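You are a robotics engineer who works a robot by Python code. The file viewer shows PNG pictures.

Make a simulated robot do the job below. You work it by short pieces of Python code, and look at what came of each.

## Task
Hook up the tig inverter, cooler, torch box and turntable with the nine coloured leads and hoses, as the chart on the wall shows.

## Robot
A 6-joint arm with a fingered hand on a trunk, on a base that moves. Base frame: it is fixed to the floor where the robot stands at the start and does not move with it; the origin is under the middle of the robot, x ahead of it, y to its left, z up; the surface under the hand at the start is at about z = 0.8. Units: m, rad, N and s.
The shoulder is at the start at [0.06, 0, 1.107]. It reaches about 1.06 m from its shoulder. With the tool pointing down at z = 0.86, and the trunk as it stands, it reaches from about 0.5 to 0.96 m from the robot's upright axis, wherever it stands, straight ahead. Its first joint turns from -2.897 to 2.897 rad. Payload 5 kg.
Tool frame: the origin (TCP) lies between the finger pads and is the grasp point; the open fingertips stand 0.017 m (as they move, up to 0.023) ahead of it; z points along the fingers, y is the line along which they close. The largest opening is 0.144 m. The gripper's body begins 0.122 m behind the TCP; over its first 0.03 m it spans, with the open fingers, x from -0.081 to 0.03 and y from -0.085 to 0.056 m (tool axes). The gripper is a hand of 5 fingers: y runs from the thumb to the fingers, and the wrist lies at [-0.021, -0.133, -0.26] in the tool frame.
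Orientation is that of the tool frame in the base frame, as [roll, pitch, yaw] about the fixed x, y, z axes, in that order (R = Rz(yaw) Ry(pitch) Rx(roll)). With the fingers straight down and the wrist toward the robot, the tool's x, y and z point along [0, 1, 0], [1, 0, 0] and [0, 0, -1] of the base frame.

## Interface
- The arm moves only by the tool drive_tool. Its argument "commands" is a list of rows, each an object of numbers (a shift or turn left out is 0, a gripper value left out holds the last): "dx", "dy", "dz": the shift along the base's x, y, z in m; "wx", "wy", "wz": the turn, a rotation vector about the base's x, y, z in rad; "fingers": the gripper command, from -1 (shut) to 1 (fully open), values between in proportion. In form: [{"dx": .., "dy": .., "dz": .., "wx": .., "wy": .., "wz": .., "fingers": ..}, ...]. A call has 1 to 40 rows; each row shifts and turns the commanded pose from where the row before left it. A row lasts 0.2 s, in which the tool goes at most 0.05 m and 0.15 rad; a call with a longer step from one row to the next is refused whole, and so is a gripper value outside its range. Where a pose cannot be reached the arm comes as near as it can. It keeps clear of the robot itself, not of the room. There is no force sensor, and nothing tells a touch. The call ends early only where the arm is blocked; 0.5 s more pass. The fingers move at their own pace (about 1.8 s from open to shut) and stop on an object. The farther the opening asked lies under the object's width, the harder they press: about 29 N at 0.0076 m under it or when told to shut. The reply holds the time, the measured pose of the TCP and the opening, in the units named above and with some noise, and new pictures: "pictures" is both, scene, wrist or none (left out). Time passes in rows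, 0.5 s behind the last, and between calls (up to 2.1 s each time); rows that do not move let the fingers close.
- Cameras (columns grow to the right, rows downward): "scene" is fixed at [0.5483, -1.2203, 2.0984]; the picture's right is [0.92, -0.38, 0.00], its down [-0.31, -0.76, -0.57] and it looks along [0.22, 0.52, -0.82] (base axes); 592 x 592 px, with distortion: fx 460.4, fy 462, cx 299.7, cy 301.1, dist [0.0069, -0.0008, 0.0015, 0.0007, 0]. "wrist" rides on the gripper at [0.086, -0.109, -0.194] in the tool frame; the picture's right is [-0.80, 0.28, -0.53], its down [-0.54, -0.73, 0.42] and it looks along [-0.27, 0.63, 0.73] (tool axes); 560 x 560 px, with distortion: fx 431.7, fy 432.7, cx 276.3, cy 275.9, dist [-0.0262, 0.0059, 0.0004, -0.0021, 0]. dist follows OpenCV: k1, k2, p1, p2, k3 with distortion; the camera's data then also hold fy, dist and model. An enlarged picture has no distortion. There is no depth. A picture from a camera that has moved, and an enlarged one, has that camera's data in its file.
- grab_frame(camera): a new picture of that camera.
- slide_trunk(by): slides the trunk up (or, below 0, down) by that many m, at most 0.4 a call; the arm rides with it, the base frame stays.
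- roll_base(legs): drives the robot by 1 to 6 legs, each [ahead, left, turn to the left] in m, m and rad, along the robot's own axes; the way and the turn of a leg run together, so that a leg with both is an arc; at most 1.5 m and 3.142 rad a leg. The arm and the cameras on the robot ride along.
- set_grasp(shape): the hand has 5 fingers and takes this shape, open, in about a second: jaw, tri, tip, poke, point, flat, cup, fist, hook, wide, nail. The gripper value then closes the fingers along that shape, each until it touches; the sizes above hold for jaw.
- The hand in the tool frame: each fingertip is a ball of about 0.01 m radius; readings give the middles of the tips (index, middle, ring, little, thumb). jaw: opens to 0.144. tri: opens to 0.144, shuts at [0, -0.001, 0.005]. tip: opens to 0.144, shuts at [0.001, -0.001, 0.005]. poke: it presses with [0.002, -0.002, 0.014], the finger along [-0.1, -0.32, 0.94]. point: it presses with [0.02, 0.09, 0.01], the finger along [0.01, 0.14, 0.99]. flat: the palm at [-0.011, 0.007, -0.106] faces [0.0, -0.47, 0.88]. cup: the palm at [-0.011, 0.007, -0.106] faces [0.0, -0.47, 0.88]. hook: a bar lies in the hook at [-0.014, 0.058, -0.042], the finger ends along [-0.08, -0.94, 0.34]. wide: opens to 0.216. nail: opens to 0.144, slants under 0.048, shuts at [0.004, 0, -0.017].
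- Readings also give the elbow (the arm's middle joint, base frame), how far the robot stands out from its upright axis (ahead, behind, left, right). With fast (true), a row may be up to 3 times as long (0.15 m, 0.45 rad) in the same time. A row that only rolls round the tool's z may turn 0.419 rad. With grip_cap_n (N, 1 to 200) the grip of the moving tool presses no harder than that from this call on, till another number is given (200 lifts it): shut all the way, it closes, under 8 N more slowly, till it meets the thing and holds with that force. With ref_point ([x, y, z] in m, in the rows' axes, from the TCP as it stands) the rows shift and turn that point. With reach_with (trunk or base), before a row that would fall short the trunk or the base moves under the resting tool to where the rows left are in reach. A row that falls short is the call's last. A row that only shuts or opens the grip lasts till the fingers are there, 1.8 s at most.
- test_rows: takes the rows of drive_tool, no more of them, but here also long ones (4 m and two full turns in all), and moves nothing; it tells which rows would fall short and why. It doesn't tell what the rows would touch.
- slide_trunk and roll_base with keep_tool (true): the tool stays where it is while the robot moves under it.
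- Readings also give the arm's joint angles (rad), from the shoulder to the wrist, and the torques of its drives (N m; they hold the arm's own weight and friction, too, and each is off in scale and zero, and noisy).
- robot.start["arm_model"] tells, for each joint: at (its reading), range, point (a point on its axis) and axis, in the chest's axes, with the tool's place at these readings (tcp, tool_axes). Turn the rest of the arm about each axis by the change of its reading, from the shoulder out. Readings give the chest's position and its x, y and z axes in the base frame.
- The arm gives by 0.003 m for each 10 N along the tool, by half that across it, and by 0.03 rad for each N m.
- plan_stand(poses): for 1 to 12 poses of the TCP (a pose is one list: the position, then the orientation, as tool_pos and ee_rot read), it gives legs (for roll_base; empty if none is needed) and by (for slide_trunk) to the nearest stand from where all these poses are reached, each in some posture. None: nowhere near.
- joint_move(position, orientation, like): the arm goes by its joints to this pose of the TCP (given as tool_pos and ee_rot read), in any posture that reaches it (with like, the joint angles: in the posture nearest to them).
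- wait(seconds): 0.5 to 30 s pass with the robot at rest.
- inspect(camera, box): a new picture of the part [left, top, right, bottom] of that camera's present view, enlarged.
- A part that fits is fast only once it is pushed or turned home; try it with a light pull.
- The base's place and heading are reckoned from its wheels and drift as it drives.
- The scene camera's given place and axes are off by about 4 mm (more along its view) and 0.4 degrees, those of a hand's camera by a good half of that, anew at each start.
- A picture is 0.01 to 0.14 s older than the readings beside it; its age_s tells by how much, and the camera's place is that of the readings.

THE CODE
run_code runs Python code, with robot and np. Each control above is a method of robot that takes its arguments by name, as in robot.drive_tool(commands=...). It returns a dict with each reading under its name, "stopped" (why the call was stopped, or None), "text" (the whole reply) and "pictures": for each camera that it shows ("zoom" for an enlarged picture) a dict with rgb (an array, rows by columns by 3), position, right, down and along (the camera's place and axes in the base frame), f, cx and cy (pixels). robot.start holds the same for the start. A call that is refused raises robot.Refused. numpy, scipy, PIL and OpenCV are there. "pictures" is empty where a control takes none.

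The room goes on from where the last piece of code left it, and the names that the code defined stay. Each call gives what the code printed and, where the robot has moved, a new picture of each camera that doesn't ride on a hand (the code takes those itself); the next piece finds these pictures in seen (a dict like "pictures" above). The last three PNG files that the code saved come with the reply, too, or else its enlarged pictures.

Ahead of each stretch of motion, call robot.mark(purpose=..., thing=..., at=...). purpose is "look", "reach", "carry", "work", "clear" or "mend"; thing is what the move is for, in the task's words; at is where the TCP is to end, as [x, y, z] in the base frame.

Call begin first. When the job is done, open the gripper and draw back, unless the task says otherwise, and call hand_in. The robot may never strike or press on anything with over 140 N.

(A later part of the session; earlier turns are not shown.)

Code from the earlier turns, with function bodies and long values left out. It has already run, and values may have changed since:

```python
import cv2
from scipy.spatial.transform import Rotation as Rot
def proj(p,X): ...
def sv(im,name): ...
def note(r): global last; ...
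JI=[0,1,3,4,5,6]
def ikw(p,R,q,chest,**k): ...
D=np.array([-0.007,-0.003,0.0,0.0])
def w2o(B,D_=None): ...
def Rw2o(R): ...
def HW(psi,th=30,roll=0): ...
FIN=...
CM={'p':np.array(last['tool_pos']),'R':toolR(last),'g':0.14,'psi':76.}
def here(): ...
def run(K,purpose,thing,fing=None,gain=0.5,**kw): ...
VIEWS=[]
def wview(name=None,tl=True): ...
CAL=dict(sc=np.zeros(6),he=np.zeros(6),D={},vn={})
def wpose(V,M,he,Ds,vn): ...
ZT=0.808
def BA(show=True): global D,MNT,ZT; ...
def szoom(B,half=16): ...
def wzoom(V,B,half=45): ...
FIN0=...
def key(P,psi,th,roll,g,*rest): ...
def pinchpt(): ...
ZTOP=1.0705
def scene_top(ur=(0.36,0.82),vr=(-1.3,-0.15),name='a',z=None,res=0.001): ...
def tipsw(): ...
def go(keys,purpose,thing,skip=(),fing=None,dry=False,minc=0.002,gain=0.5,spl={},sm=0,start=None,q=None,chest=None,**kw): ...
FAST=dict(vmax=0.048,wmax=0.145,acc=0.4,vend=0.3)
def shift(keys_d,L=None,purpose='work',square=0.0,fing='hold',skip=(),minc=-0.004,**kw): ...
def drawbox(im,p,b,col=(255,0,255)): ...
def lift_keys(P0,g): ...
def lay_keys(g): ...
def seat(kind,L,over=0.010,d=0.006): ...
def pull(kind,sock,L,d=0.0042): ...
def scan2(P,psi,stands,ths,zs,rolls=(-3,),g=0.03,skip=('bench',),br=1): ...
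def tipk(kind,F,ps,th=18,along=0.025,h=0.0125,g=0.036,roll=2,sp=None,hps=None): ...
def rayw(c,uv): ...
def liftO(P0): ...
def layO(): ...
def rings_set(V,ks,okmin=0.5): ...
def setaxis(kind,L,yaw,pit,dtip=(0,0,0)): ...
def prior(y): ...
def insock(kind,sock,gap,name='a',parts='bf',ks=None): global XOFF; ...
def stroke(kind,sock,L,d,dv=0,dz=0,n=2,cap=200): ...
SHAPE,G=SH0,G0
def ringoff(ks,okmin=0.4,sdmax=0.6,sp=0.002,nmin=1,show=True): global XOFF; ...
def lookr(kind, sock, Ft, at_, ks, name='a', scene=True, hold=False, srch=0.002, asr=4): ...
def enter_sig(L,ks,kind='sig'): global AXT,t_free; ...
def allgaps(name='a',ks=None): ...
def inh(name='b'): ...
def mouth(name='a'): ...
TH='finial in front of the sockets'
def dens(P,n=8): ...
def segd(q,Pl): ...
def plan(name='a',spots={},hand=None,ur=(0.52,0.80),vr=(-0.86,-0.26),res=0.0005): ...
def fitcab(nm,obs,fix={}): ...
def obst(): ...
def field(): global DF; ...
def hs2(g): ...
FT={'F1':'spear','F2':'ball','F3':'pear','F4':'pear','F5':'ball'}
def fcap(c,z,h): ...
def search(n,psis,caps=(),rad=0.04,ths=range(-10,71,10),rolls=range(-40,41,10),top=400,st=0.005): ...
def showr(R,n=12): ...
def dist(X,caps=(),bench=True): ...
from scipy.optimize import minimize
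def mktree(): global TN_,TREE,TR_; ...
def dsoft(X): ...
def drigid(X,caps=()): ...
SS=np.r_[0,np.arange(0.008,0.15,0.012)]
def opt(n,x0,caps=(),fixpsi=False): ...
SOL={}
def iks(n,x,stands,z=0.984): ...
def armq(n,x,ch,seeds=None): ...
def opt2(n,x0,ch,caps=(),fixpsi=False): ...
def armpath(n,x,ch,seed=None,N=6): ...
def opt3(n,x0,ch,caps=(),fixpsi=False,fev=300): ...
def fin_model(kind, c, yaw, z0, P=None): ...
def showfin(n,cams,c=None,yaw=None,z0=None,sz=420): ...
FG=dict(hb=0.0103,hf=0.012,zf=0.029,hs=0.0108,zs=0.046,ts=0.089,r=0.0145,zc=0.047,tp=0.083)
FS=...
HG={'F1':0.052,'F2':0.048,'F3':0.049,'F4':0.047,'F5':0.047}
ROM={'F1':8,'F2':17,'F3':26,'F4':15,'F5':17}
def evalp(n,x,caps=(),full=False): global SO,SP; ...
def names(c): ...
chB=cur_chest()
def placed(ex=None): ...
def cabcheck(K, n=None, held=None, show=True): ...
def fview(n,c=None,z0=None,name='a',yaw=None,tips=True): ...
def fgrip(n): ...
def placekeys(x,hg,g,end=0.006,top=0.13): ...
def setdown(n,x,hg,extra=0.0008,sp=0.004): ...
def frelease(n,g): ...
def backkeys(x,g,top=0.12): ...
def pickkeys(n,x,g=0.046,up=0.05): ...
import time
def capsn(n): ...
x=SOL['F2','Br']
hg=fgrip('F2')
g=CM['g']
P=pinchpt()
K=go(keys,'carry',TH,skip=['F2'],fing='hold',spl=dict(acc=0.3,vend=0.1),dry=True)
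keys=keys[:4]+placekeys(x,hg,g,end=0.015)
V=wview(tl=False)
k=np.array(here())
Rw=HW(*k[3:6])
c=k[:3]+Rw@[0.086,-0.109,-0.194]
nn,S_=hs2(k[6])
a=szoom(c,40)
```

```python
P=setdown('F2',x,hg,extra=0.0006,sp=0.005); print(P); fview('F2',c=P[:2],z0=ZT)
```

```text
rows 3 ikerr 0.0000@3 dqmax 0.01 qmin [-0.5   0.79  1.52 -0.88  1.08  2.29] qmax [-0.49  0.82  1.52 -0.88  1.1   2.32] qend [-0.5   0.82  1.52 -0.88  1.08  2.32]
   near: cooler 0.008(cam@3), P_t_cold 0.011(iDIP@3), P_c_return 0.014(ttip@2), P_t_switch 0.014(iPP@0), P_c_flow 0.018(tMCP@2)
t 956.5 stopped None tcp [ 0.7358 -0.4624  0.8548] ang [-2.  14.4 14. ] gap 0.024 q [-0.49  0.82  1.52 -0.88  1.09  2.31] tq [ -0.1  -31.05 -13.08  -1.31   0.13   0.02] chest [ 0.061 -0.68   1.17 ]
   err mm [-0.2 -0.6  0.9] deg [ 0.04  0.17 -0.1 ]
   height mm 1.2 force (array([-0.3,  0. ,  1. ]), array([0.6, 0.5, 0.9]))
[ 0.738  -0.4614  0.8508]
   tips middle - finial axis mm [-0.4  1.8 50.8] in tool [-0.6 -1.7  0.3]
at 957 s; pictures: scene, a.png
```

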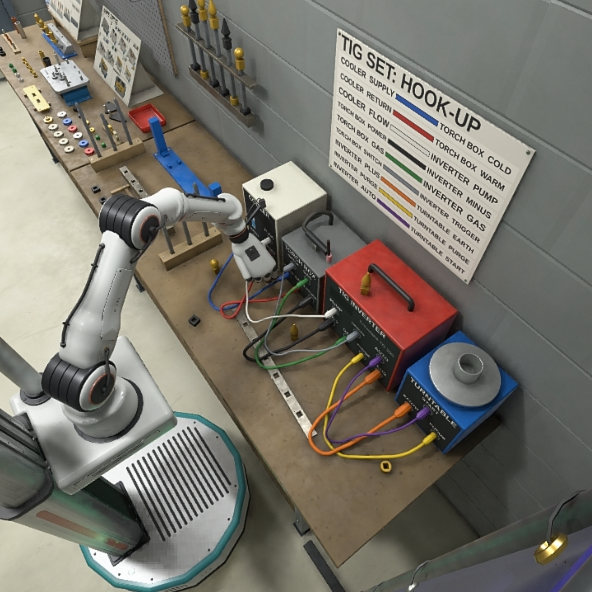

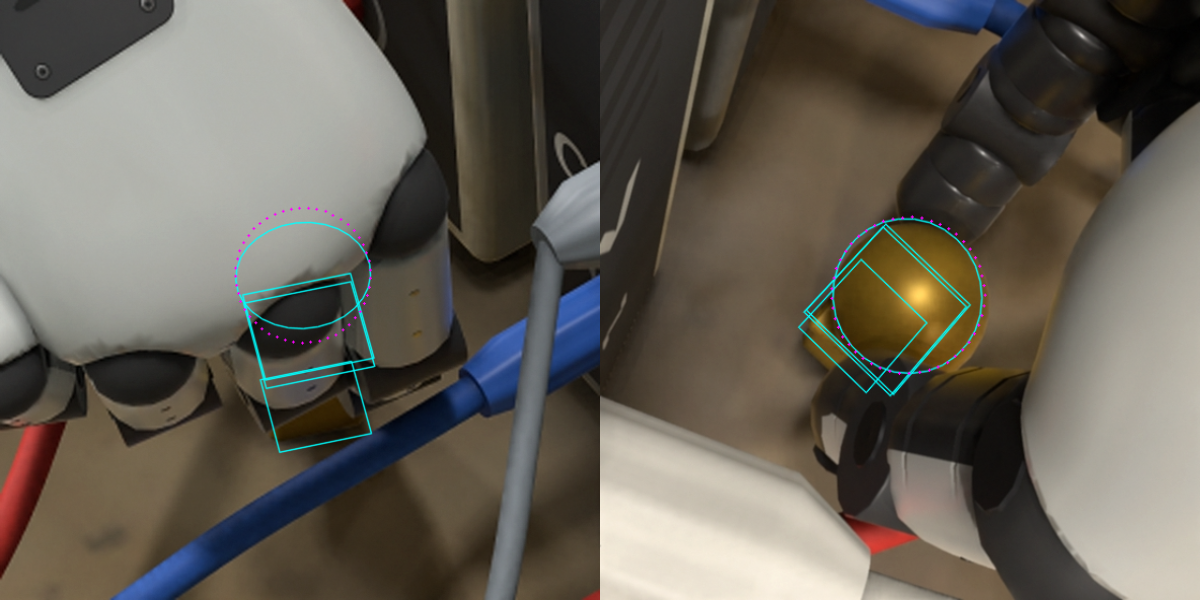

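```python
k=np.array(here()); k1=k.copy(); k1[6]=0.037; run(np.array([k,k1,k1,k1]),'clear',TH,gain=0.3); tipsw()
FIN['F2'][:3]=[P[0]-0.0005,P[1]+0.002,ZT]; fview('F2')
```

```text
t 957.9 stopped None tcp [ 0.7358 -0.462   0.8551] ang [-1.9 14.5 14. ] gap 0.0394 q [-0.49  0.81  1.52 -0.88  1.08  2.31] tq [  0.45 -30.64 -12.25  -1.44   0.44   0.04] chest [ 0.061 -0.68   1.17 ]
   err mm [-0.2 -0.3  1.2] deg [0.03 0.05 0.02]
   tips world [array([ 0.7368, -0.4891,  0.8426]), array([ 0.7379, -0.4304,  0.8591])] [0.0004, 0.0292, 0.0059] [0.0001, -0.0317, 0.0039]
   tips middle - finial axis mm [ 0.3 -0.2 50.5] in tool [0.3 0.1 0. ]
at 958 s; pictures: scene, a.png
```

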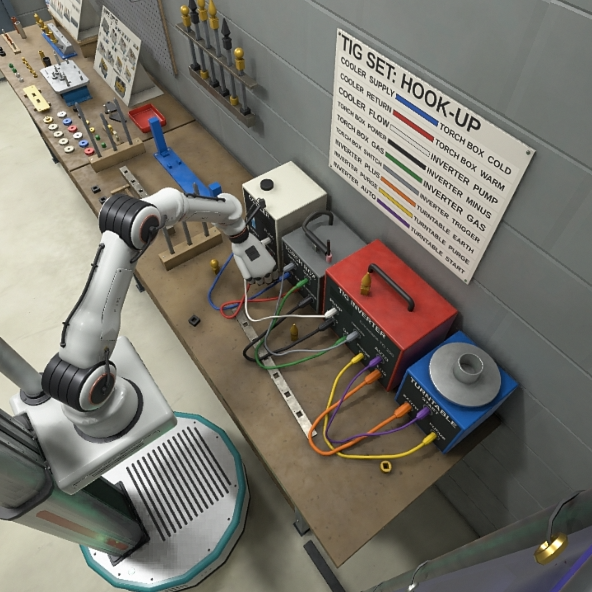

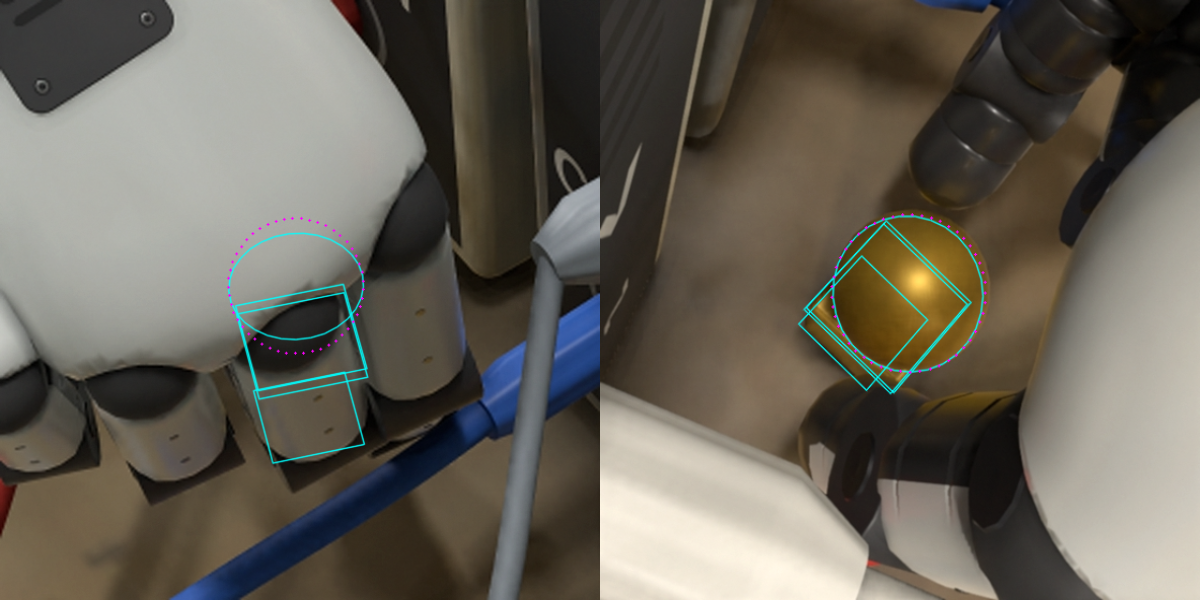

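```python
OTH=(); xF2=x
t0=time.time()
for k in ['B','C',4,3,5]:
    SOL['F3',str(k)+'r']=opt3('F3',SOL['F3',k],chB,capsn('F3'),False,250); print(time.time()-t0)
```

```text
F3 cost 4.29 spot [ 0.713  -0.5414] off 28 psi -99 th -14 ro 30 hg 50.6 dir [-0.36  0.03  0.93] | soft -0.1 (iDIP-red@0) rigid 13.7 (ttip@0) fin end 11.2 path 8.2 own 21.5 pick 23.0
      dW 0.749 (array([ 0.27,  0.87,  0.65, -0.59,  2.2 ,  2.15]), array([-0.17,  0.72,  1.64,  0.03,  1.  ,  2.88]), 'q5min', np.float64(1.0))
13.874309778213501
F3 cost 4.21 spot [ 0.7117 -0.5417] off 29 psi -101 th -15 ro 30 hg 50.3 dir [-0.34  0.04  0.94] | soft -0.3 (iDIP-red@0) rigid 15.2 (ttip@0) fin end 11.6 path 8.3 own 21.4 pick 22.7
      dW 0.750 (array([ 0.27,  0.88,  0.64, -0.58,  2.21,  2.16]), array([-0.16,  0.72,  1.65,  0.06,  0.99,  2.87]), 'q5min', np.float64(0.99))
28.729369401931763
F3 cost 6.38 spot [ 0.7106 -0.5433] off 29 psi -34 th 21 ro 12 hg 52.3 dir [0.02 0.02 1.  ] | soft -8.1 (ttip-blue@0) rigid 10.2 (ttip@0) fin end 12.7 path 8.8 own 27.5 pick 28.4
      dW 0.693 (array([ 0.02,  0.64,  1.1 , -1.07,  1.7 ,  1.88]), array([-0.46,  0.83,  1.53, -0.9 ,  1.31,  2.75]), 'q5min', np.float64(1.31))
45.850685834884644
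F3 cost 6.22 spot [ 0.7148 -0.5444] off 25 psi -19 th 29 ro 3 hg 51.2 dir [-0.11  0.02  0.99] | soft -8.6 (ttip-blue@1) rigid 12.6 (ttip@0) fin end 13.5 path 9.8 own 27.8 pick 34.3
      dW 0.636 (array([-0.03,  0.5 ,  1.4 , -1.2 ,  1.38,  2.03]), array([-0.54,  0.85,  1.61, -1.19,  1.3 ,  2.81]), 'q5min', np.float64(1.3))
58.46557879447937
F3 cost 6.63 spot [ 0.7078 -0.5433] off 31 psi 25 th 25 ro -25 hg 50.8 dir [-0.29  0.11  0.95] | soft -6.3 (ttip+-blue@0) rigid 19.2 (itip@0) fin end 11.3 path 8.0 own 22.8 pick 27.6
      dW 0.506 (array([ 0.01,  0.29,  1.92, -1.89,  0.79,  2.3 ]), array([-0.63,  0.84,  1.95, -1.96,  1.32,  2.82]), 'q5min', np.float64(0.79))
72.16727948188782
at 958 s; pictures: none, as the robot has not moved
```

```python
x=SOL['F3','Cr']; print(x, 'ranges',[j['range'] for j in robot.start['arm_model']['joints']] if 'joints' in robot.start['arm_model'] else robot.start['arm_model'].keys())
bk=backkeys(xF2,0.037,top=0.13)
keys=bk+[key([0.735,-0.52,1.08],-16,10,16,0.04),key([0.755,-0.70,1.17],-62,-3,24,0.044)]+pickkeys('F3',x,0.044,0.05)
K=go(keys,'reach',TH,skip=['F2','F3'],spl=FAST,dry=True); cabcheck(K,'F2')
for k,q in zip(K,go.Q): print((k[:3]+HW(*k[3:6])@G).round(3),k[3:].round(3),q.round(2))
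```

```text
[   0.7117   -0.5417 -101.2732  -15.1418   30.085     0.0503   -0.3562    0.0405] ranges dict_keys(['at', 'range', 'point', 'axis', 'slides', 'tcp', 'tool_axes'])
rows 23 ikerr 0.0000@8 dqmax 0.15 qmin [-0.5   0.53  0.72 -0.88  1.08  1.85] qmax [ 0.29  0.85  1.52 -0.53  2.24  2.32] qend [ 0.28  0.85  0.72 -0.53  2.13  2.2 ]
   near: P_t_cold 0.008(iDIP@0), cooler 0.008(cam@0), P_c_return 0.009(ttip@0), P_c_flow 0.009(ttip@4), P_t_switch 0.012(iPIP@3), inv 0.023(itip@23), handle 0.023(ttip@23), tbox 0.028(itip@5)
   cables: soft 0.9 (ttip red@0), rigid -6.0 (ttip @21)
[ 0.738 -0.461  0.85 ] [-1.903 14.513 13.958  0.037] [-0.5   0.82  1.52 -0.88  1.08  2.32]
[ 0.74  -0.462  0.866] [-1.903 14.513 13.958  0.037] [-0.49  0.79  1.52 -0.88  1.11  2.29]
[ 0.741 -0.462  0.883] [-1.903 14.513 13.958  0.037] [-0.49  0.76  1.52 -0.88  1.14  2.26]
[ 0.743 -0.463  0.903] [-1.903 14.513 13.958  0.037] [-0.49  0.73  1.52 -0.88  1.17  2.22]
[ 0.747 -0.465  0.935] [-1.903 14.513 13.958  0.037] [-0.48  0.69  1.5  -0.88  1.23  2.16]
[ 0.749 -0.469  0.968] [-2.622 14.283 14.062  0.037] [-0.48  0.65  1.48 -0.88  1.3   2.1 ]
[ 0.747 -0.482  1.007] [-5.794 13.267 14.522  0.038] [-0.45  0.6   1.45 -0.88  1.41  2.04]
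[ 0.74  -0.504  1.047] [-11.633  11.41   15.377   0.039] [-0.42  0.55  1.41 -0.88  1.55  1.97]
[ 0.738 -0.533  1.082] [-19.352   9.086  16.609   0.04 ] [-0.36  0.53  1.35 -0.88  1.69  1.92]
[ 0.74  -0.566  1.103] [-27.675   6.701  18.03    0.041] [-0.29  0.53  1.29 -0.87  1.81  1.89]
[ 0.744 -0.599  1.119] [-36.053   4.333  19.487   0.042] [-0.22  0.54  1.22 -0.86  1.91  1.87]
[ 0.747 -0.632  1.136] [-44.494   1.947  20.955   0.042] [-0.14  0.56  1.15 -0.85  2.01  1.85]
[ 0.752 -0.664  1.15 ] [-53.004  -0.491  22.412   0.043] [-0.07  0.58  1.08 -0.85  2.09  1.85]
[ 0.757 -0.693  1.159] [-61.054  -2.846  23.755   0.044] [ 0.    0.6   1.02 -0.83  2.16  1.86]
[ 0.762 -0.716  1.164] [-67.459  -4.752  24.8     0.044] [ 0.05  0.63  0.97 -0.81  2.2   1.87]
[ 0.768 -0.738  1.166] [-73.811  -6.67   25.817   0.044] [ 0.1   0.65  0.92 -0.78  2.23  1.9 ]
[ 0.774 -0.759  1.166] [-80.208  -8.63   26.821   0.044] [ 0.15  0.68  0.88 -0.75  2.24  1.95]
[ 0.781 -0.78   1.165] [-86.646 -10.62   27.819   0.044] [ 0.2   0.7   0.85 -0.7   2.24  2.  ]
[ 0.787 -0.801  1.164] [-93.121 -12.622  28.822   0.044] [ 0.24  0.72  0.82 -0.64  2.23  2.07]
[ 0.794 -0.82   1.162] [-99.071 -14.461  29.744   0.044] [ 0.28  0.74  0.8  -0.59  2.2   2.13]
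[ 0.804 -0.827  1.149] [-101.236  -15.13    30.079    0.044] [ 0.29  0.78  0.77 -0.56  2.17  2.17]
[ 0.813 -0.826  1.135] [-101.273  -15.142   30.085    0.044] [ 0.28  0.81  0.75 -0.54  2.15  2.19]
[ 0.818 -0.826  1.126] [-101.273  -15.142   30.085    0.044] [ 0.28  0.83  0.73 -0.54  2.14  2.19]
[ 0.822 -0.825  1.12 ] [-101.273  -15.142   30.085    0.044] [ 0.28  0.85  0.72 -0.53  2.13  2.2 ]
at 958 s; pictures: none, as the robot has not moved
```

```python
def ownclear(K,n,i0=0):
    fs=FS[FT[n]]; Xf=np.c_[np.tile(FIN[n][:2],(len(fs),1)),FIN[n][2]+fs[:,0]]; Kd=np.array([np.interp(np.linspace(0,len(K)-1,2*len(K)-1),np.arange(len(K)),K[:,j]) for j in range(7)]).T; out=[]
    for i,k in enumerate(Kd):
        nn,S_=hs2(k[6]); X=k[:3]+S_[:,:3]@HW(*k[3:6]).T; d=np.linalg.norm(X[:,None]-Xf[None],axis=2)-fs[:,1]-S_[:,3][:,None]; j=np.unravel_index(d.argmin(),d.shape)
        if d.min()<0.02: out.append('%.1f:%.1f %s z%.0f'%(i/2,d.min()*1e3,nn[j[0]],fs[j[1],0]*1e3))
    print(n,'; '.join(out))
ownclear(K,'F3'); ownclear(K,'F2'); print(FS[FT['F3']], ROM, HG); print(robot.start['arm_model']['range'])
```

```text
F3 18.5:19.3 ttip z78; 19.0:16.0 ttip z78; 19.5:9.9 ttip z78; 20.0:5.8 ttip z78; 20.5:2.3 ttip z78; 21.0:3.1 ttip z78; 21.5:4.1 ttip+ z78; 22.0:3.9 ttip+ z78; 22.5:4.6 ttip+ z78; 23.0:4.0 itip z25
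F2 0.0:3.2 ttip z47; 0.5:4.5 itip z47; 1.0:6.8 itip z47; 1.5:11.2 itip z47; 2.0:17.0 itip z47
[[0.01   0.014 ]
 [0.025  0.016 ]
 [0.046  0.0133]
 [0.062  0.009 ]
 [0.078  0.004 ]] {'F1': 8, 'F2': 17, 'F3': 26, 'F4': 15, 'F5': 17} {'F1': 0.052, 'F2': 0.048, 'F3': 0.049, 'F4': 0.047, 'F5': 0.047}
[[-2.86234, 2.86234], [-1.46608, 2.05949], [0.0, 0.0], [0.03491, 2.56563], [-2.86234, 2.86234], [-2.86234, 2.86234], [-3.00197, 3.00197]]
at 958 s; pictures: none, as the robot has not moved
```

```python
Rw=HW(*x[2:5]); P_=np.array(FIN['F3'][:2]+[ZTOP+x[5]])+Rw@[0.0007,0.002,0]; a=np.array([-0.2,0,1.]); a/=np.linalg.norm(a); g=0.054
pk=[key(P_+0.055*a,*x[2:5],g,0.03),key(P_+0.012*a,*x[2:5],g,0.018),key(P_,*x[2:5],g,0.008)]
keys=bk+[key([0.735,-0.52,1.08],-16,10,16,0.04),key([0.765,-0.70,1.18],-62,-3,24,0.05)]+pk
K=go(keys,'reach',TH,skip=['F2','F3'],spl=FAST,dry=True); cabcheck(K,'F2'); ownclear(K,'F3'); print(Rw.round(2))
```

```text
rows 24 ikerr 0.0000@8 dqmax 0.15 qmin [-0.5   0.53  0.62 -0.88  1.08  1.81] qmax [ 0.28  0.85  1.52 -0.53  2.37  2.32] qend [ 0.28  0.85  0.72 -0.53  2.13  2.2 ]
   near: P_t_cold 0.008(iDIP@0), cooler 0.008(cam@0), P_c_return 0.009(ttip@0), P_c_flow 0.010(ttip@4), P_t_switch 0.013(iPIP@3), inv 0.021(itip@24), handle 0.022(ttip@24), tbox 0.028(itip@5)
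   cables: soft 0.9 (ttip red@0), rigid 0.3 (ttip+ @24)
F3 21.0:19.8 ttip z78; 21.5:15.5 ttip z78; 22.0:13.4 ttip z78; 22.5:12.1 ttip+ z78; 23.0:10.5 ttip+ z78; 23.5:9.2 itip z25; 24.0:7.7 itip z25
[[-0.06 -0.85  0.53]
 [-0.97  0.17  0.16]
 [-0.23 -0.5  -0.84]]
at 958 s; pictures: none, as the robot has not moved
```

```python
go(keys,'reach',TH,skip=['F2','F3'],spl=FAST); FN='F3'; fview('F3')
```

```text
rows 24 ikerr 0.0000@8 dqmax 0.15 qmin [-0.5   0.53  0.62 -0.88  1.08  1.81] qmax [ 0.28  0.85  1.52 -0.53  2.37  2.32] qend [ 0.28  0.85  0.72 -0.53  2.13  2.2 ]
   near: P_t_cold 0.008(iDIP@0), cooler 0.008(cam@0), P_c_return 0.009(ttip@0), P_c_flow 0.010(ttip@4), P_t_switch 0.013(iPIP@3), inv 0.021(itip@24), handle 0.022(ttip@24), tbox 0.028(itip@5)
t 963.7 stopped None tcp [ 0.8204 -0.8264  1.1239] ang [-101.2  -14.8   30.1] gap 0.0537 q [ 0.28  0.85  0.72 -0.54  2.13  2.2 ] tq [ -0.31 -34.22 -15.17   0.65   0.72   0.1 ] chest [ 0.061 -0.681  1.169]
   err mm [ 1.  -1.2  0.3] deg [-0.29  0.02 -0.1 ]
   tips middle - finial axis mm [-1.  -0.4 48.9] in tool [ 0.5  0.8 -0.6]
at 964 s; pictures: scene, a.png
```

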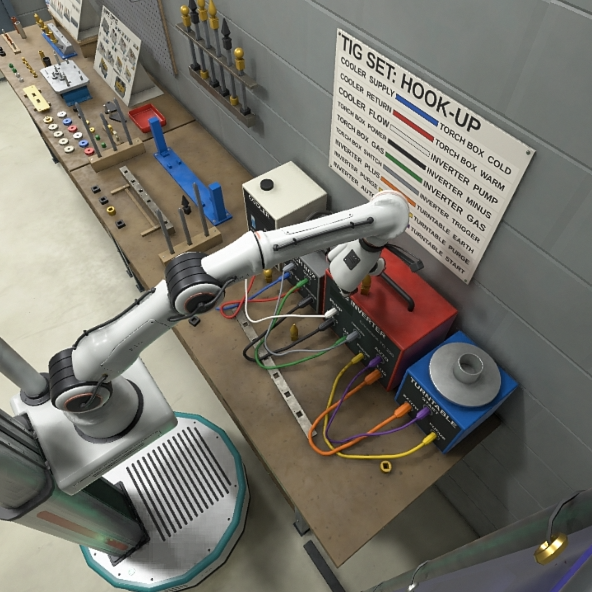

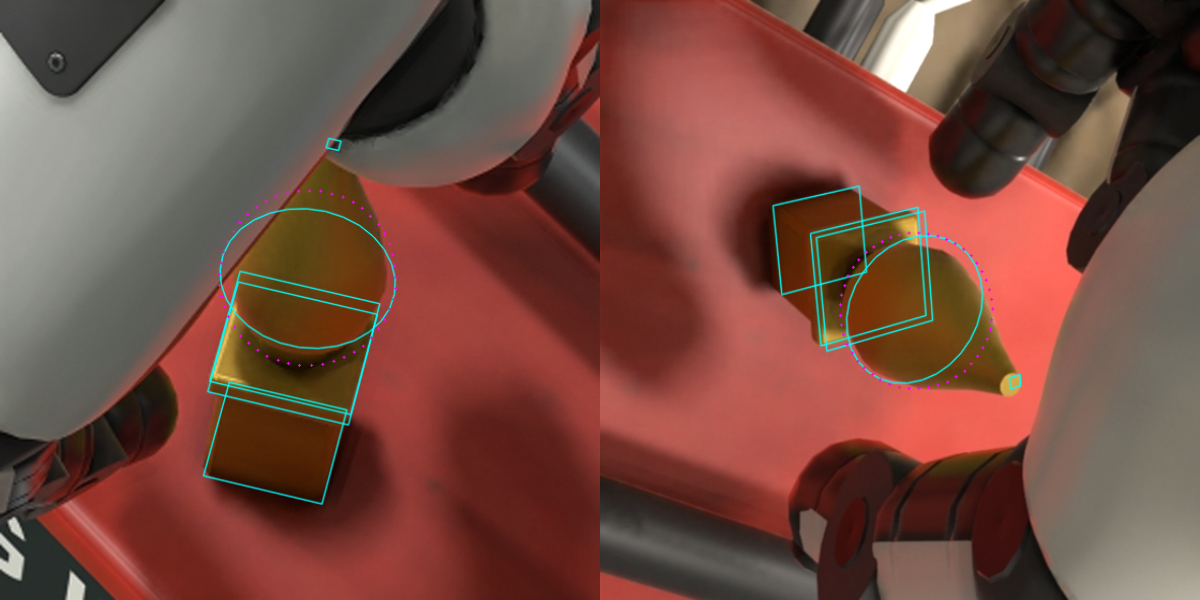

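```python
print(np.array(last['fingertips']).round(4)); tipsw()
```

```text
[[ 0.0001  0.0378  0.0065]
 [-0.0115 -0.0042 -0.0667]
 [-0.0351 -0.0095 -0.0783]
 [-0.0511 -0.0117 -0.0868]
 [ 0.0003 -0.0382  0.0037]]
   tips world [array([ 0.7917, -0.8191,  1.0995]), array([ 0.8547, -0.8325,  1.1399])] [0.0001, 0.0378, 0.0065] [0.0003, -0.0382, 0.0037]
at 964 s; pictures: none, as the robot has not moved
```

```python
print(FG)
V=wview(tl=False); a=wzoom(V,FIN['F3'][:2]+[ZTOP+0.04],60); VIEWS.pop(); sv(np.clip(np.array(a['rgb'])*1.4,0,255).astype(np.uint8),'a')
```

```text
{'hb': 0.0103, 'hf': 0.012, 'zf': 0.029, 'hs': 0.0108, 'zs': 0.046, 'ts': 0.089, 'r': 0.0145, 'zc': 0.047, 'tp': 0.083}
at 964 s; pictures: a.png
```

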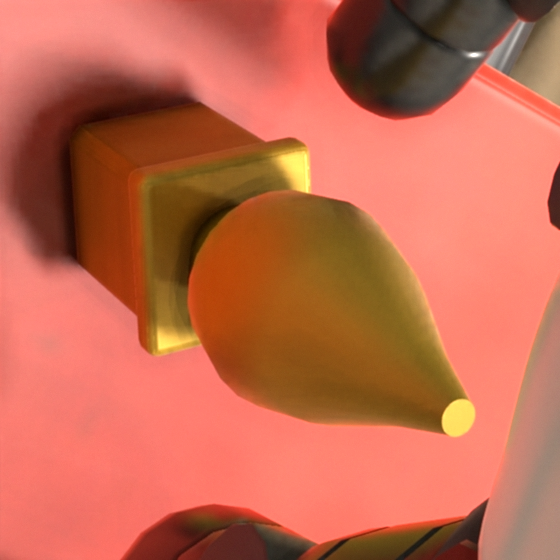

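```python
V=wview(tl=False); pw,Rw,_,_=wpose(V,MNT,CAL['he'],D,np.zeros(6)); VIEWS.pop()
tgt=np.array(FIN['F3'][:2]+[ZTOP+0.0525])+0.0018*Rw[:,1]; sh=tgt-(pw+Rw@[0.0006,-0.001,0.0046]); print((sh*1e3).round(1))
k=np.array(here()); k1=k.copy(); k1[:3]+=sh; k1[6]=0.046
run(np.array([k,k1]),'reach',TH,gain=0.0)
hg=fgrip('F3'); fview('F3')
```

```text
[-0.9  1.4  2. ]
t 964.4 stopped None tcp [ 0.8198 -0.8229  1.1262] ang [-101.2  -14.8   30.1] gap 0.0473 q [ 0.27  0.84  0.72 -0.54  2.13  2.2 ] tq [ -0.16 -33.22 -15.35   0.56   0.85  -0.03] chest [ 0.061 -0.681  1.169]
   err mm [0.8 1.5 0.5] deg [-0.14  0.01 -0.05]
t 966.1 stopped None tcp [ 0.8194 -0.8228  1.1263] ang [-101.4  -14.9   30.1] gap 0.0212 q [ 0.27  0.84  0.72 -0.54  2.14  2.2 ] tq [ -0.16 -32.6  -15.24   0.47   0.7   -0.02] chest [ 0.061 -0.681  1.169]
   tips [0.0008, 0.0197, 0.0057] [-0.0004, -0.023, 0.0041]
   hg cmd 0.0512 meas 0.0518 tips mid [ 0.0002 -0.0017  0.0049]
   tips middle - finial axis mm [-1.3  2.2 52.7] in tool [-2.   1.5 -0.3]
at 966 s; pictures: scene, a.png
```

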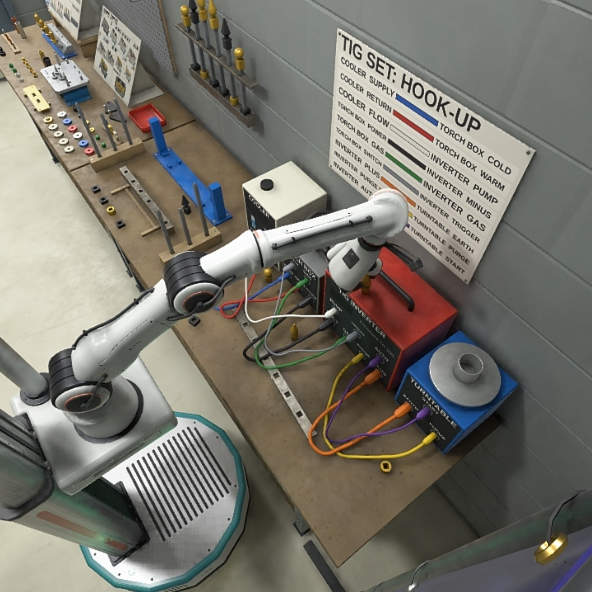

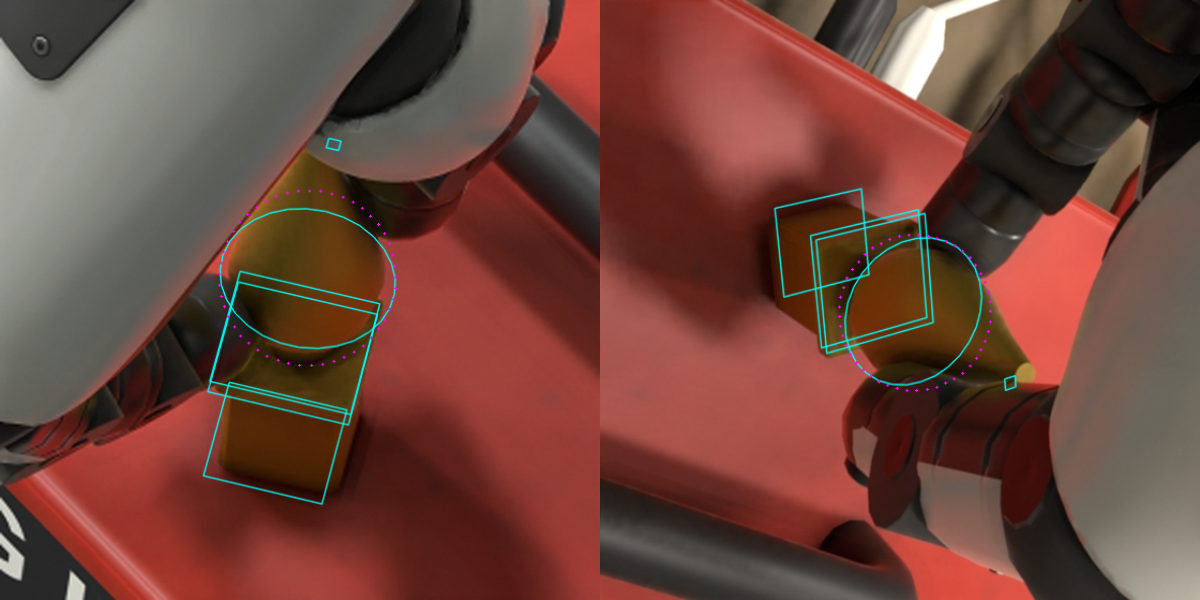

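```python
def fin_wire(kind,pos,rv,yaw):
    # finial with its head's centre at pos, tilted by rv (rad, world)
    Rt=Rot.from_rotvec(rv).as_matrix(); return [(L-[0,0,FG['zc']])@Rt.T+pos for L in fin_model(kind,[0,0],yaw,0)]
def showtilt(cams,pos,rv,yaw,name='a',gain=1.5,sz=800,wire=True):
    ims=[]
    for p in cams:
        im=np.clip(np.array(p['rgb'])*gain,0,255).astype(np.uint8); s=sz/im.shape[0]; im=cv2.resize(im,(sz,sz),interpolation=cv2.INTER_CUBIC)
        if wire:
            for Lk in fin_wire('pear',pos,rv,yaw): cv2.polylines(im,[(((proj(p,Lk)+0.5)*s-0.5)*4).round().astype(np.int32)],False,(0,255,255),1,cv2.LINE_AA,2)
        ims.append(im)
    sv(np.hstack(ims),name)
B_=FIN['F3'][:2]+[ZTOP+0.04]; V=wview(tl=False); a=wzoom(V,B_,80); pw,Rw,_,_=wpose(V,MNT,CAL['he'],D,np.zeros(6)); VIEWS.pop(); s_=szoom(B_,18); cams=(s_,a)
showtilt(cams,np.array(FIN['F3'][:2]+[ZTOP+FG['zc']]),np.zeros(3),37,wire=False); print(a['rgb'].shape,s_['rgb'].shape)
```

```text
(560, 560, 3) (592, 592, 3)
at 966 s; pictures: a.png
```

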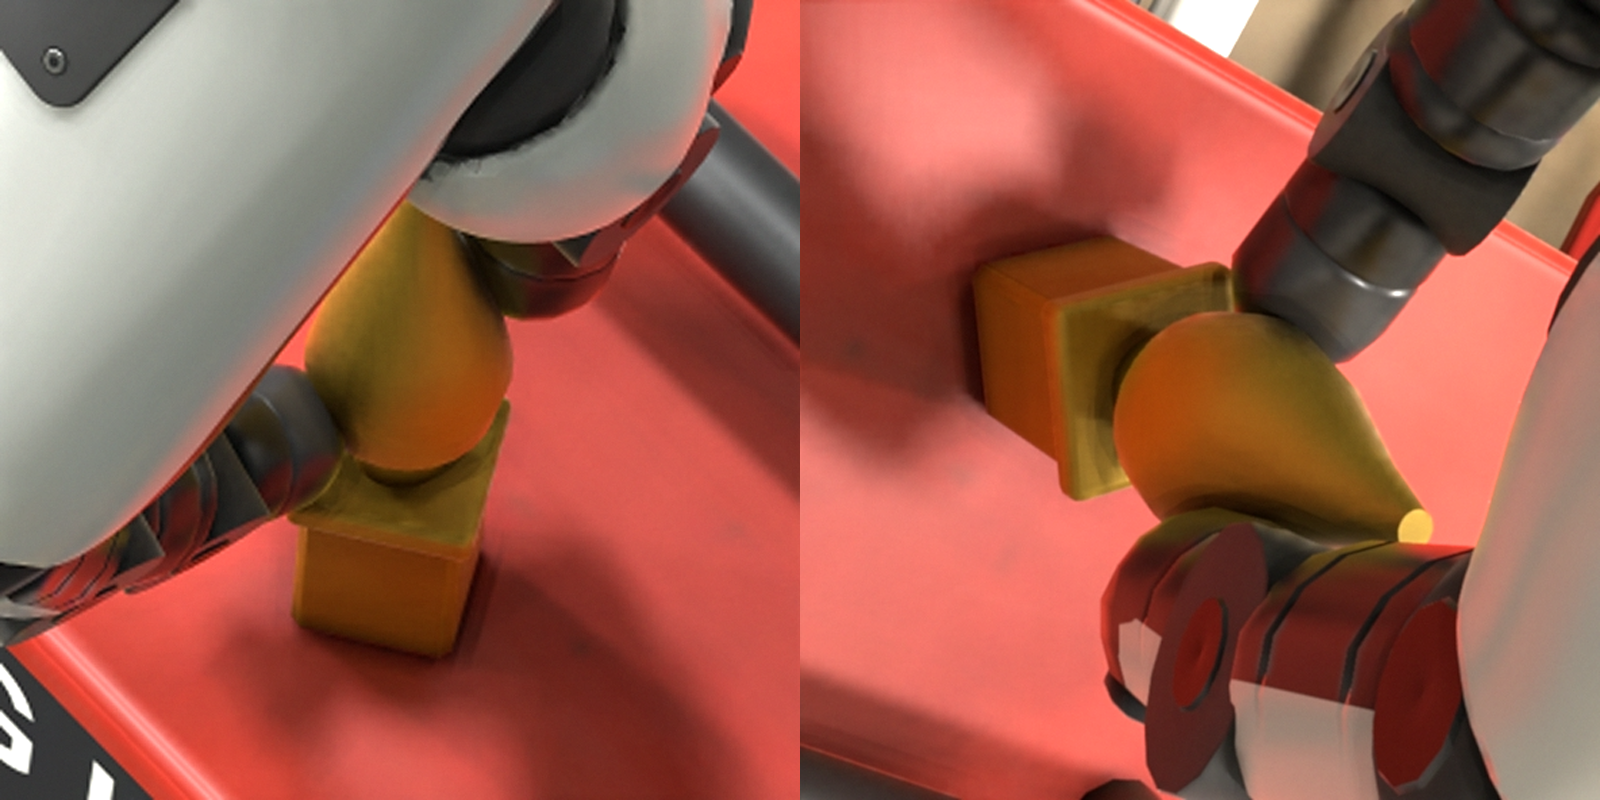

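```python
from scipy.optimize import least_squares
def fpts(p):
    W=fin_wire('pear',p[:3],np.r_[p[3:5],0],p[5]); return dict(b=W[0][:4],f=W[1][:4],t=W[4][:4].mean(0)[None])
def fitfin(cams,obs,p0,sz=800):
    def res(p):
        M=fpts(p); r=[]
        for ci,kind,uv in obs:
            s=sz/cams[ci]['rgb'].shape[0]; q=(proj(cams[ci],M[kind])+0.5)*s-0.5; d=q-np.array(uv); r+=list(d[np.linalg.norm(d,axis=1).argmin()])
        return np.array(r)
    r=least_squares(res,p0,x_scale=[1e-3]*3+[0.02]*2+[1]); print('pos',r.x[:3].round(4),'tilt deg',np.degrees(r.x[3:5]).round(1),'yaw %.1f'%r.x[5],'res',r.fun.round(0)); return r.x
obs=[(0,'b',(291,622)),(0,'b',(452,664)),(0,'f',(288,518)),(0,'f',(476,548)),(0,'f',(511,398)),(1,'b',(172,268)),(1,'b',(308,234)),(1,'b',(188,412)),(1,'f',(255,305)),(1,'f',(431,262)),(1,'f',(275,503)),(1,'t',(615,526))]
pf=fitfin(cams,obs,np.r_[FIN['F3'][:2],ZTOP+FG['zc'],0,0,37]); showtilt(cams,pf[:3],np.r_[pf[3:5],0],pf[5])
print('foot corners z',(fpts(pf)['b'][:,2]-ZTOP).round(4),'foot mid',fpts(pf)['b'].mean(0).round(4),'pinch',(pw+Rw@G).round(4))
```

```text
pos [ 0.8234 -0.8242  1.117 ] tilt deg [-1.7 -4.1] yaw 36.7 res [ 2.  8. -1. -2. -4. -9. -4. -2.  2. -3. -4. -4.  5. -6. -3.  7. -3.  3.  1. -3. -2.  2. -3. -3.]
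foot corners z [-0.0007 -0.0015 -0.0001  0.0007] foot mid [ 0.8268 -0.8256  1.0701] pinch [ 0.8204 -0.8234  1.1225]
at 966 s; pictures: a.png
```

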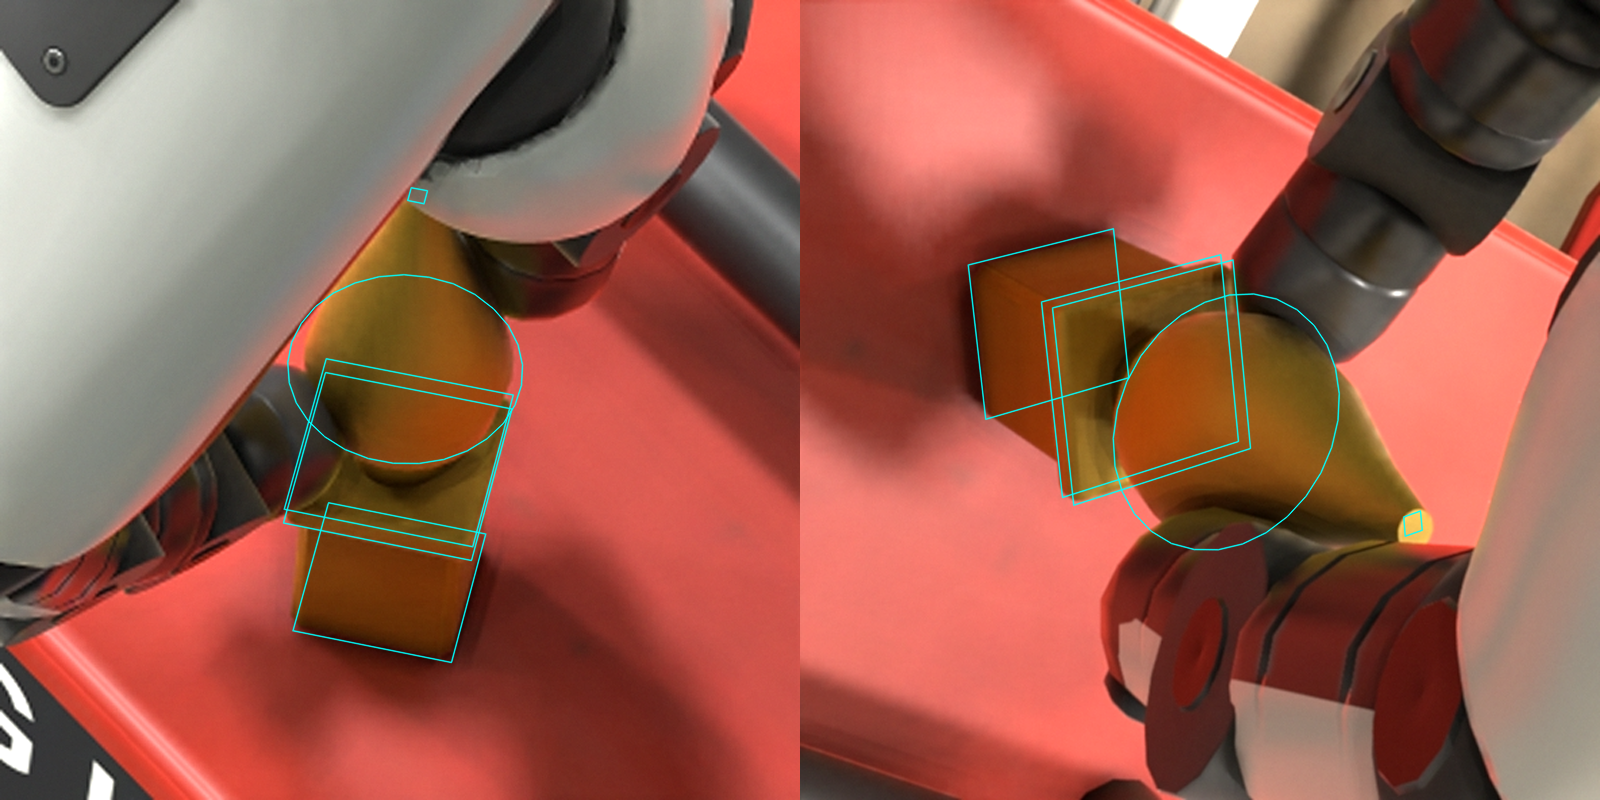

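```python
Rf=Rot.from_rotvec(np.r_[pf[3:5],0]).as_matrix(); foot_t=Rw.T@(fpts(pf)['b'].mean(0)+[0,0,0.0008]-(pw+Rw@G)); ax_t=Rw.T@Rf[:,2]; print(foot_t,ax_t)
fs=FS['pear']; capsF3=capsn('F3'); nnO,SOo=hs2(0.033); nnC,SOc=hs2(0.0212)
def ev3(y,full=False):
    sp=y[:2]; R_=HW(*y[2:5]); d=np.r_[y[5:7],1.]; d/=np.linalg.norm(d); ax=R_@ax_t; Pp=np.r_[sp,ZT]-R_@foot_t; off=SS[:,None,None]*d
    Xh=Pp+(SOo[:,:3]-G)@R_.T+off; Xf=np.r_[sp,ZT]+np.outer(fs[:,0],ax)+off
    ds,nm=dsoft(Xh.reshape(-1,3)); hs_=ds.reshape(len(SS),-1)-SOo[:,3]; hr=drigid(Xh.reshape(-1,3),capsF3).reshape(len(SS),-1)-SOo[:,3]
    ff=np.minimum(dsoft(Xf.reshape(-1,3))[0],drigid(Xf.reshape(-1,3),capsF3)).reshape(len(SS),-1)-fs[:,1]; tilt=np.degrees(np.arccos(ax[2])); offd=np.linalg.norm(sp-FIN0['F3'][0])
    q,e,_=ikw(w2o(Pp-R_@G),Rw2o(R_),np.array([-0.16,0.72,1.65,0.06,0.99,2.87]),chB,it=20,lim=False)
    if full:
        i=np.unravel_index(hs_.argmin(),hs_.shape); j=np.unravel_index(hr.argmin(),hr.shape); o=np.argsort(hs_.min(0))[:5]
        print(y.round(4),'off %.0f tilt %.1f'%(offd*1e3,tilt),'soft',[(nnO[a],nm.reshape(len(SS),-1)[hs_[:,a].argmin(),a],int(hs_[:,a].argmin()),round(hs_[:,a].min()*1e3,1)) for a in o],'rigid %.1f %s'%(hr.min()*1e3,nnO[j[1]]),'fin end %.1f path %.1f'%(ff[0].min()*1e3,ff.min()*1e3),'q',q.round(2)); return Pp
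    sm=lambda d,m,w=0.003: np.log1p(np.exp(np.clip((m-d)/w,-30,30))).max()
    return sm(hs_,0.002)+0.15*np.log1p(np.exp(np.clip((0.002-hs_.min(0))/0.003,-30,30))).sum()+1.5*sm(hr,0.006,0.002)+1.5*sm(ff[0],0.009,0.002)+sm(ff,0.005,0.002)+2*sm(np.array(-offd),-0.036,0.002)+0.5*(tilt/3)**2+0.2*(y[5]**2+y[6]**2)+sm(np.array(2.92-q[5]),0,0.015)+0.5*((y[2]-x[2])/10)**2
y0=np.r_[x[:5],x[6:8]]; ev3(y0,True); sc=np.array([0.003,0.003,4,3,3,0.1,0.1])
r=minimize(lambda z:ev3(y0+z*sc),np.zeros(7),method='Nelder-Mead',options=dict(initial_simplex=np.vstack([np.zeros(7),np.eye(7)]),maxfev=700,xatol=0.02,fatol=0.002)); y=y0+r.x*sc; Pp=ev3(y,True); print(Pp, SS)
```

```text
[0.0132 0.0201 0.0462] [-0.2468 -0.4334 -0.8668]
[   0.7117   -0.5417 -101.2732  -15.1418   30.085    -0.3562    0.0405] off 29 tilt 4.5 soft [('iDIP', np.str_('red'), 0, np.float64(-0.1)), ('itip+', np.str_('red'), 0, np.float64(0.8)), ('rPIP', np.str_('white'), 0, np.float64(2.8)), ('mPIP+', np.str_('white'), 0, np.float64(4.4)), ('mPIP', np.str_('white'), 1, np.float64(4.6))] rigid 17.7 ttip fin end 10.7 path 8.0 q [-0.17  0.7   1.68  0.07  0.98  2.87]
[   0.7088   -0.542  -103.1364  -15.3427   26.9165   -0.2298    0.0316] off 31 tilt 1.3 soft [('tPP', np.str_('grey'), 0, np.float64(1.4)), ('itip+', np.str_('red'), 0, np.float64(1.4)), ('iDIP', np.str_('red'), 0, np.float64(2.1)), ('tPP+', np.str_('grey'), 0, np.float64(2.4)), ('tIP+', np.str_('grey'), 1, np.float64(4.2))] rigid 18.6 ttip fin end 11.6 path 8.6 q [-0.16  0.73  1.62  0.06  1.07  2.87]
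[ 0.7052 -0.5407  0.8518] [0.    0.008 0.02  0.032 0.044 0.056 0.068 0.08  0.092 0.104 0.116 0.128 0.14 ]
at 966 s; pictures: none, as the robot has not moved
```

```python
g=CM['g']; P=pinchpt(); x0_=x.copy(); x=np.r_[Pp[:2],y[2:5],Pp[2]-ZT,y[5:7]]; hg=x[5]
keys=[key(P+[-0.008,0.001,0.02],*x0_[2:5],g,0.018), key([0.765,-0.79,1.148],*x0_[2:5],g,0.035), key([0.70,-0.67,1.125],-102,-15.2,28.5,g,0.045), key([0.672,-0.565,1.05],*x[2:5],g,0.04)]+placekeys(x,hg,g,end=0.014)
K=go(keys,'carry',TH,skip=['F3'],fing='hold',spl=dict(acc=0.3,vend=0.1),dry=True); cabcheck(K,'F3',hg)
for k,q in zip(K,go.Q): print((k[:3]+HW(*k[3:6])@G).round(3),q.round(2))
```

```text
rows 19 ikerr 0.0000@5 dqmax 0.19 qmin [-0.17  0.34  0.72 -0.55  1.08  2.19] qmax [0.28 0.84 1.7  0.05 2.16 2.89] qend [-0.16  0.69  1.65  0.05  1.08  2.88]
   near: P_t_switch 0.025(tPP@19), P_t_cold 0.026(ttip@19)
   cables: soft 6.5 (tIP+ grey@19), rigid 25.5 (tIP+ @18), fin 7.5 (1 red@18)
[ 0.821 -0.825  1.122] [ 0.27  0.84  0.72 -0.54  2.14  2.2 ]
[ 0.816 -0.824  1.135] [ 0.28  0.82  0.73 -0.55  2.16  2.19]
[ 0.8   -0.814  1.143] [ 0.27  0.74  0.85 -0.52  2.1   2.22]
[ 0.774 -0.795  1.146] [ 0.25  0.61  1.04 -0.46  2.    2.28]
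[ 0.751 -0.764  1.143] [ 0.21  0.51  1.2  -0.41  1.91  2.36]
[ 0.73  -0.726  1.136] [ 0.16  0.44  1.33 -0.36  1.83  2.45]
[ 0.712 -0.688  1.125] [ 0.1   0.38  1.44 -0.31  1.75  2.53]
[ 0.697 -0.653  1.11 ] [ 0.04  0.35  1.53 -0.27  1.68  2.61]
[ 0.687 -0.621  1.09 ] [-0.02  0.34  1.59 -0.22  1.6   2.69]
[ 0.679 -0.59   1.067] [-0.08  0.34  1.64 -0.18  1.52  2.77]
[ 0.674 -0.563  1.038] [-0.13  0.37  1.68 -0.13  1.44  2.83]
[ 0.675 -0.547  1.004] [-0.15  0.42  1.7  -0.08  1.35  2.87]
[ 0.678 -0.54   0.977] [-0.16  0.46  1.7  -0.05  1.28  2.88]
[ 0.682 -0.538  0.956] [-0.17  0.5   1.7  -0.03  1.24  2.89]
[ 0.686 -0.538  0.935] [-0.17  0.54  1.69 -0.01  1.2   2.89]
[ 0.691 -0.539  0.913] [-0.16  0.59  1.68  0.01  1.16  2.88]
[ 0.695 -0.539  0.898] [-0.16  0.62  1.67  0.02  1.13  2.88]
[ 0.697 -0.54   0.886] [-0.16  0.65  1.66  0.03  1.12  2.88]
[ 0.7   -0.54   0.875] [-0.16  0.67  1.65  0.04  1.1   2.88]
[ 0.702 -0.54   0.865] [-0.16  0.69  1.65  0.05  1.08  2.88]
at 966 s; pictures: none, as the robot has not moved
```

```python
go(keys,'carry',TH,skip=['F3'],fing='hold',spl=dict(acc=0.3,vend=0.1)); t_free=np.array(last['joint torques'])[JI]
def heldview(wire=True):
    global cams,pf,pw,Rw
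    V=wview(tl=False); pw,Rw,_,_=wpose(V,MNT,CAL['he'],D,np.zeros(6)); ax=Rw@ax_t; ft=pw+Rw@(G+foot_t); B_=ft+0.04*ax; a=wzoom(V,B_,80); VIEWS.pop(); cams=(szoom(B_,18),a)
    pf=np.r_[ft+FG['zc']*ax,-ax[1],ax[0],35]; showtilt(cams,pf[:3],np.r_[pf[3:5],0],pf[5],wire=wire); print('foot',ft.round(4),'tilt',np.degrees(pf[3:5]).round(1))
heldview()
```

```text
rows 19 ikerr 0.0000@5 dqmax 0.19 qmin [-0.17  0.34  0.72 -0.55  1.08  2.19] qmax [0.28 0.84 1.7  0.05 2.16 2.89] qend [-0.16  0.69  1.65  0.05  1.08  2.88]
   near: P_t_switch 0.025(tPP@19), P_t_cold 0.026(ttip@19)
t 970.4 stopped None tcp [ 0.6999 -0.5384  0.8701] ang [-103.1  -15.3   26.8] gap 0.0 q [-0.16  0.7   1.64  0.05  1.09  2.88] tq [ -0.33 -28.74 -11.98   0.72   0.67   0.03] chest [ 0.06  -0.681  1.169]
   err mm [-0.1  1.6  0.5] deg [0.   0.11 0.03]
foot [ 0.7051 -0.5401  0.8141] tilt [-0.8 -1. ]
at 971 s; pictures: scene, a.png
```

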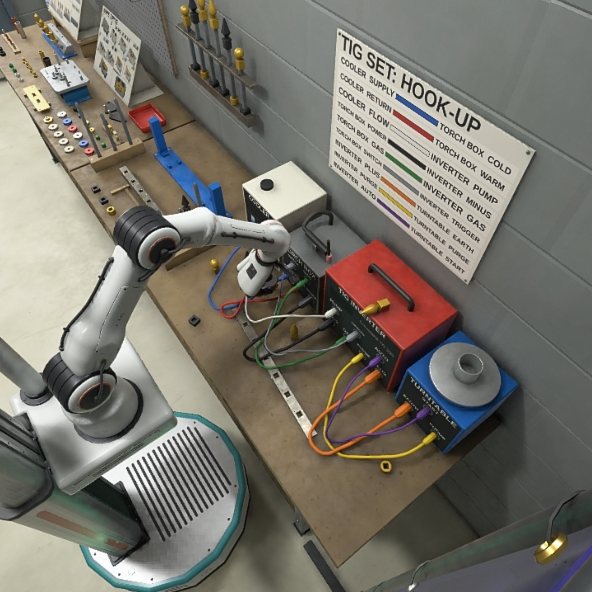

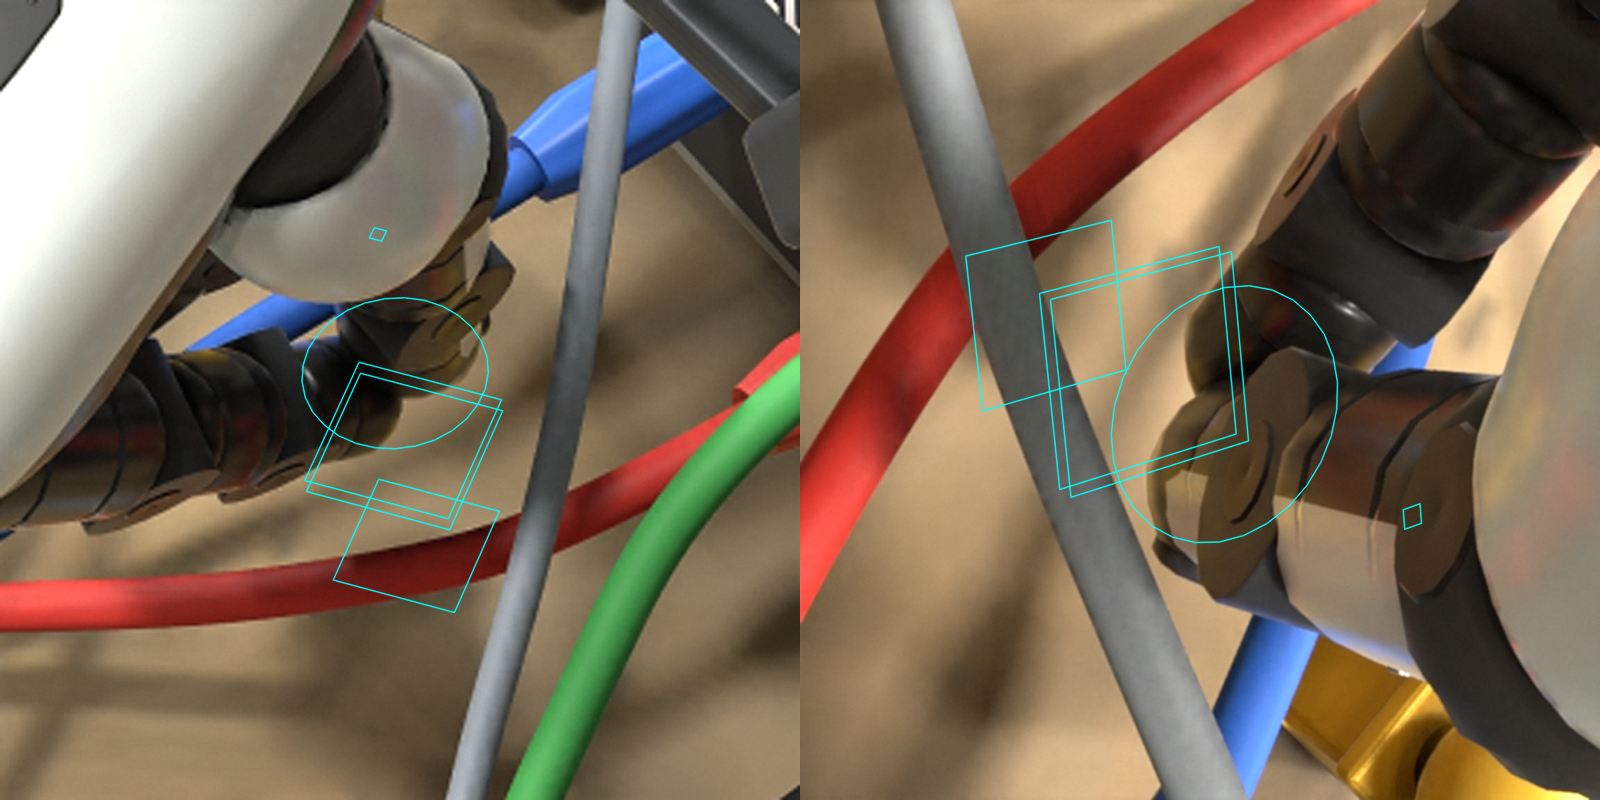

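```python
a=szoom([0.815,-0.885,ZTOP+0.01],26); sv(cv2.resize(np.array(a['rgb']),(1000,1000),interpolation=cv2.INTER_CUBIC),'a'); camL=a
scene_top((0.74,1.0),(-1.05,-0.68),'b') if False else None
```

```text
at 971 s; pictures: a.png
```

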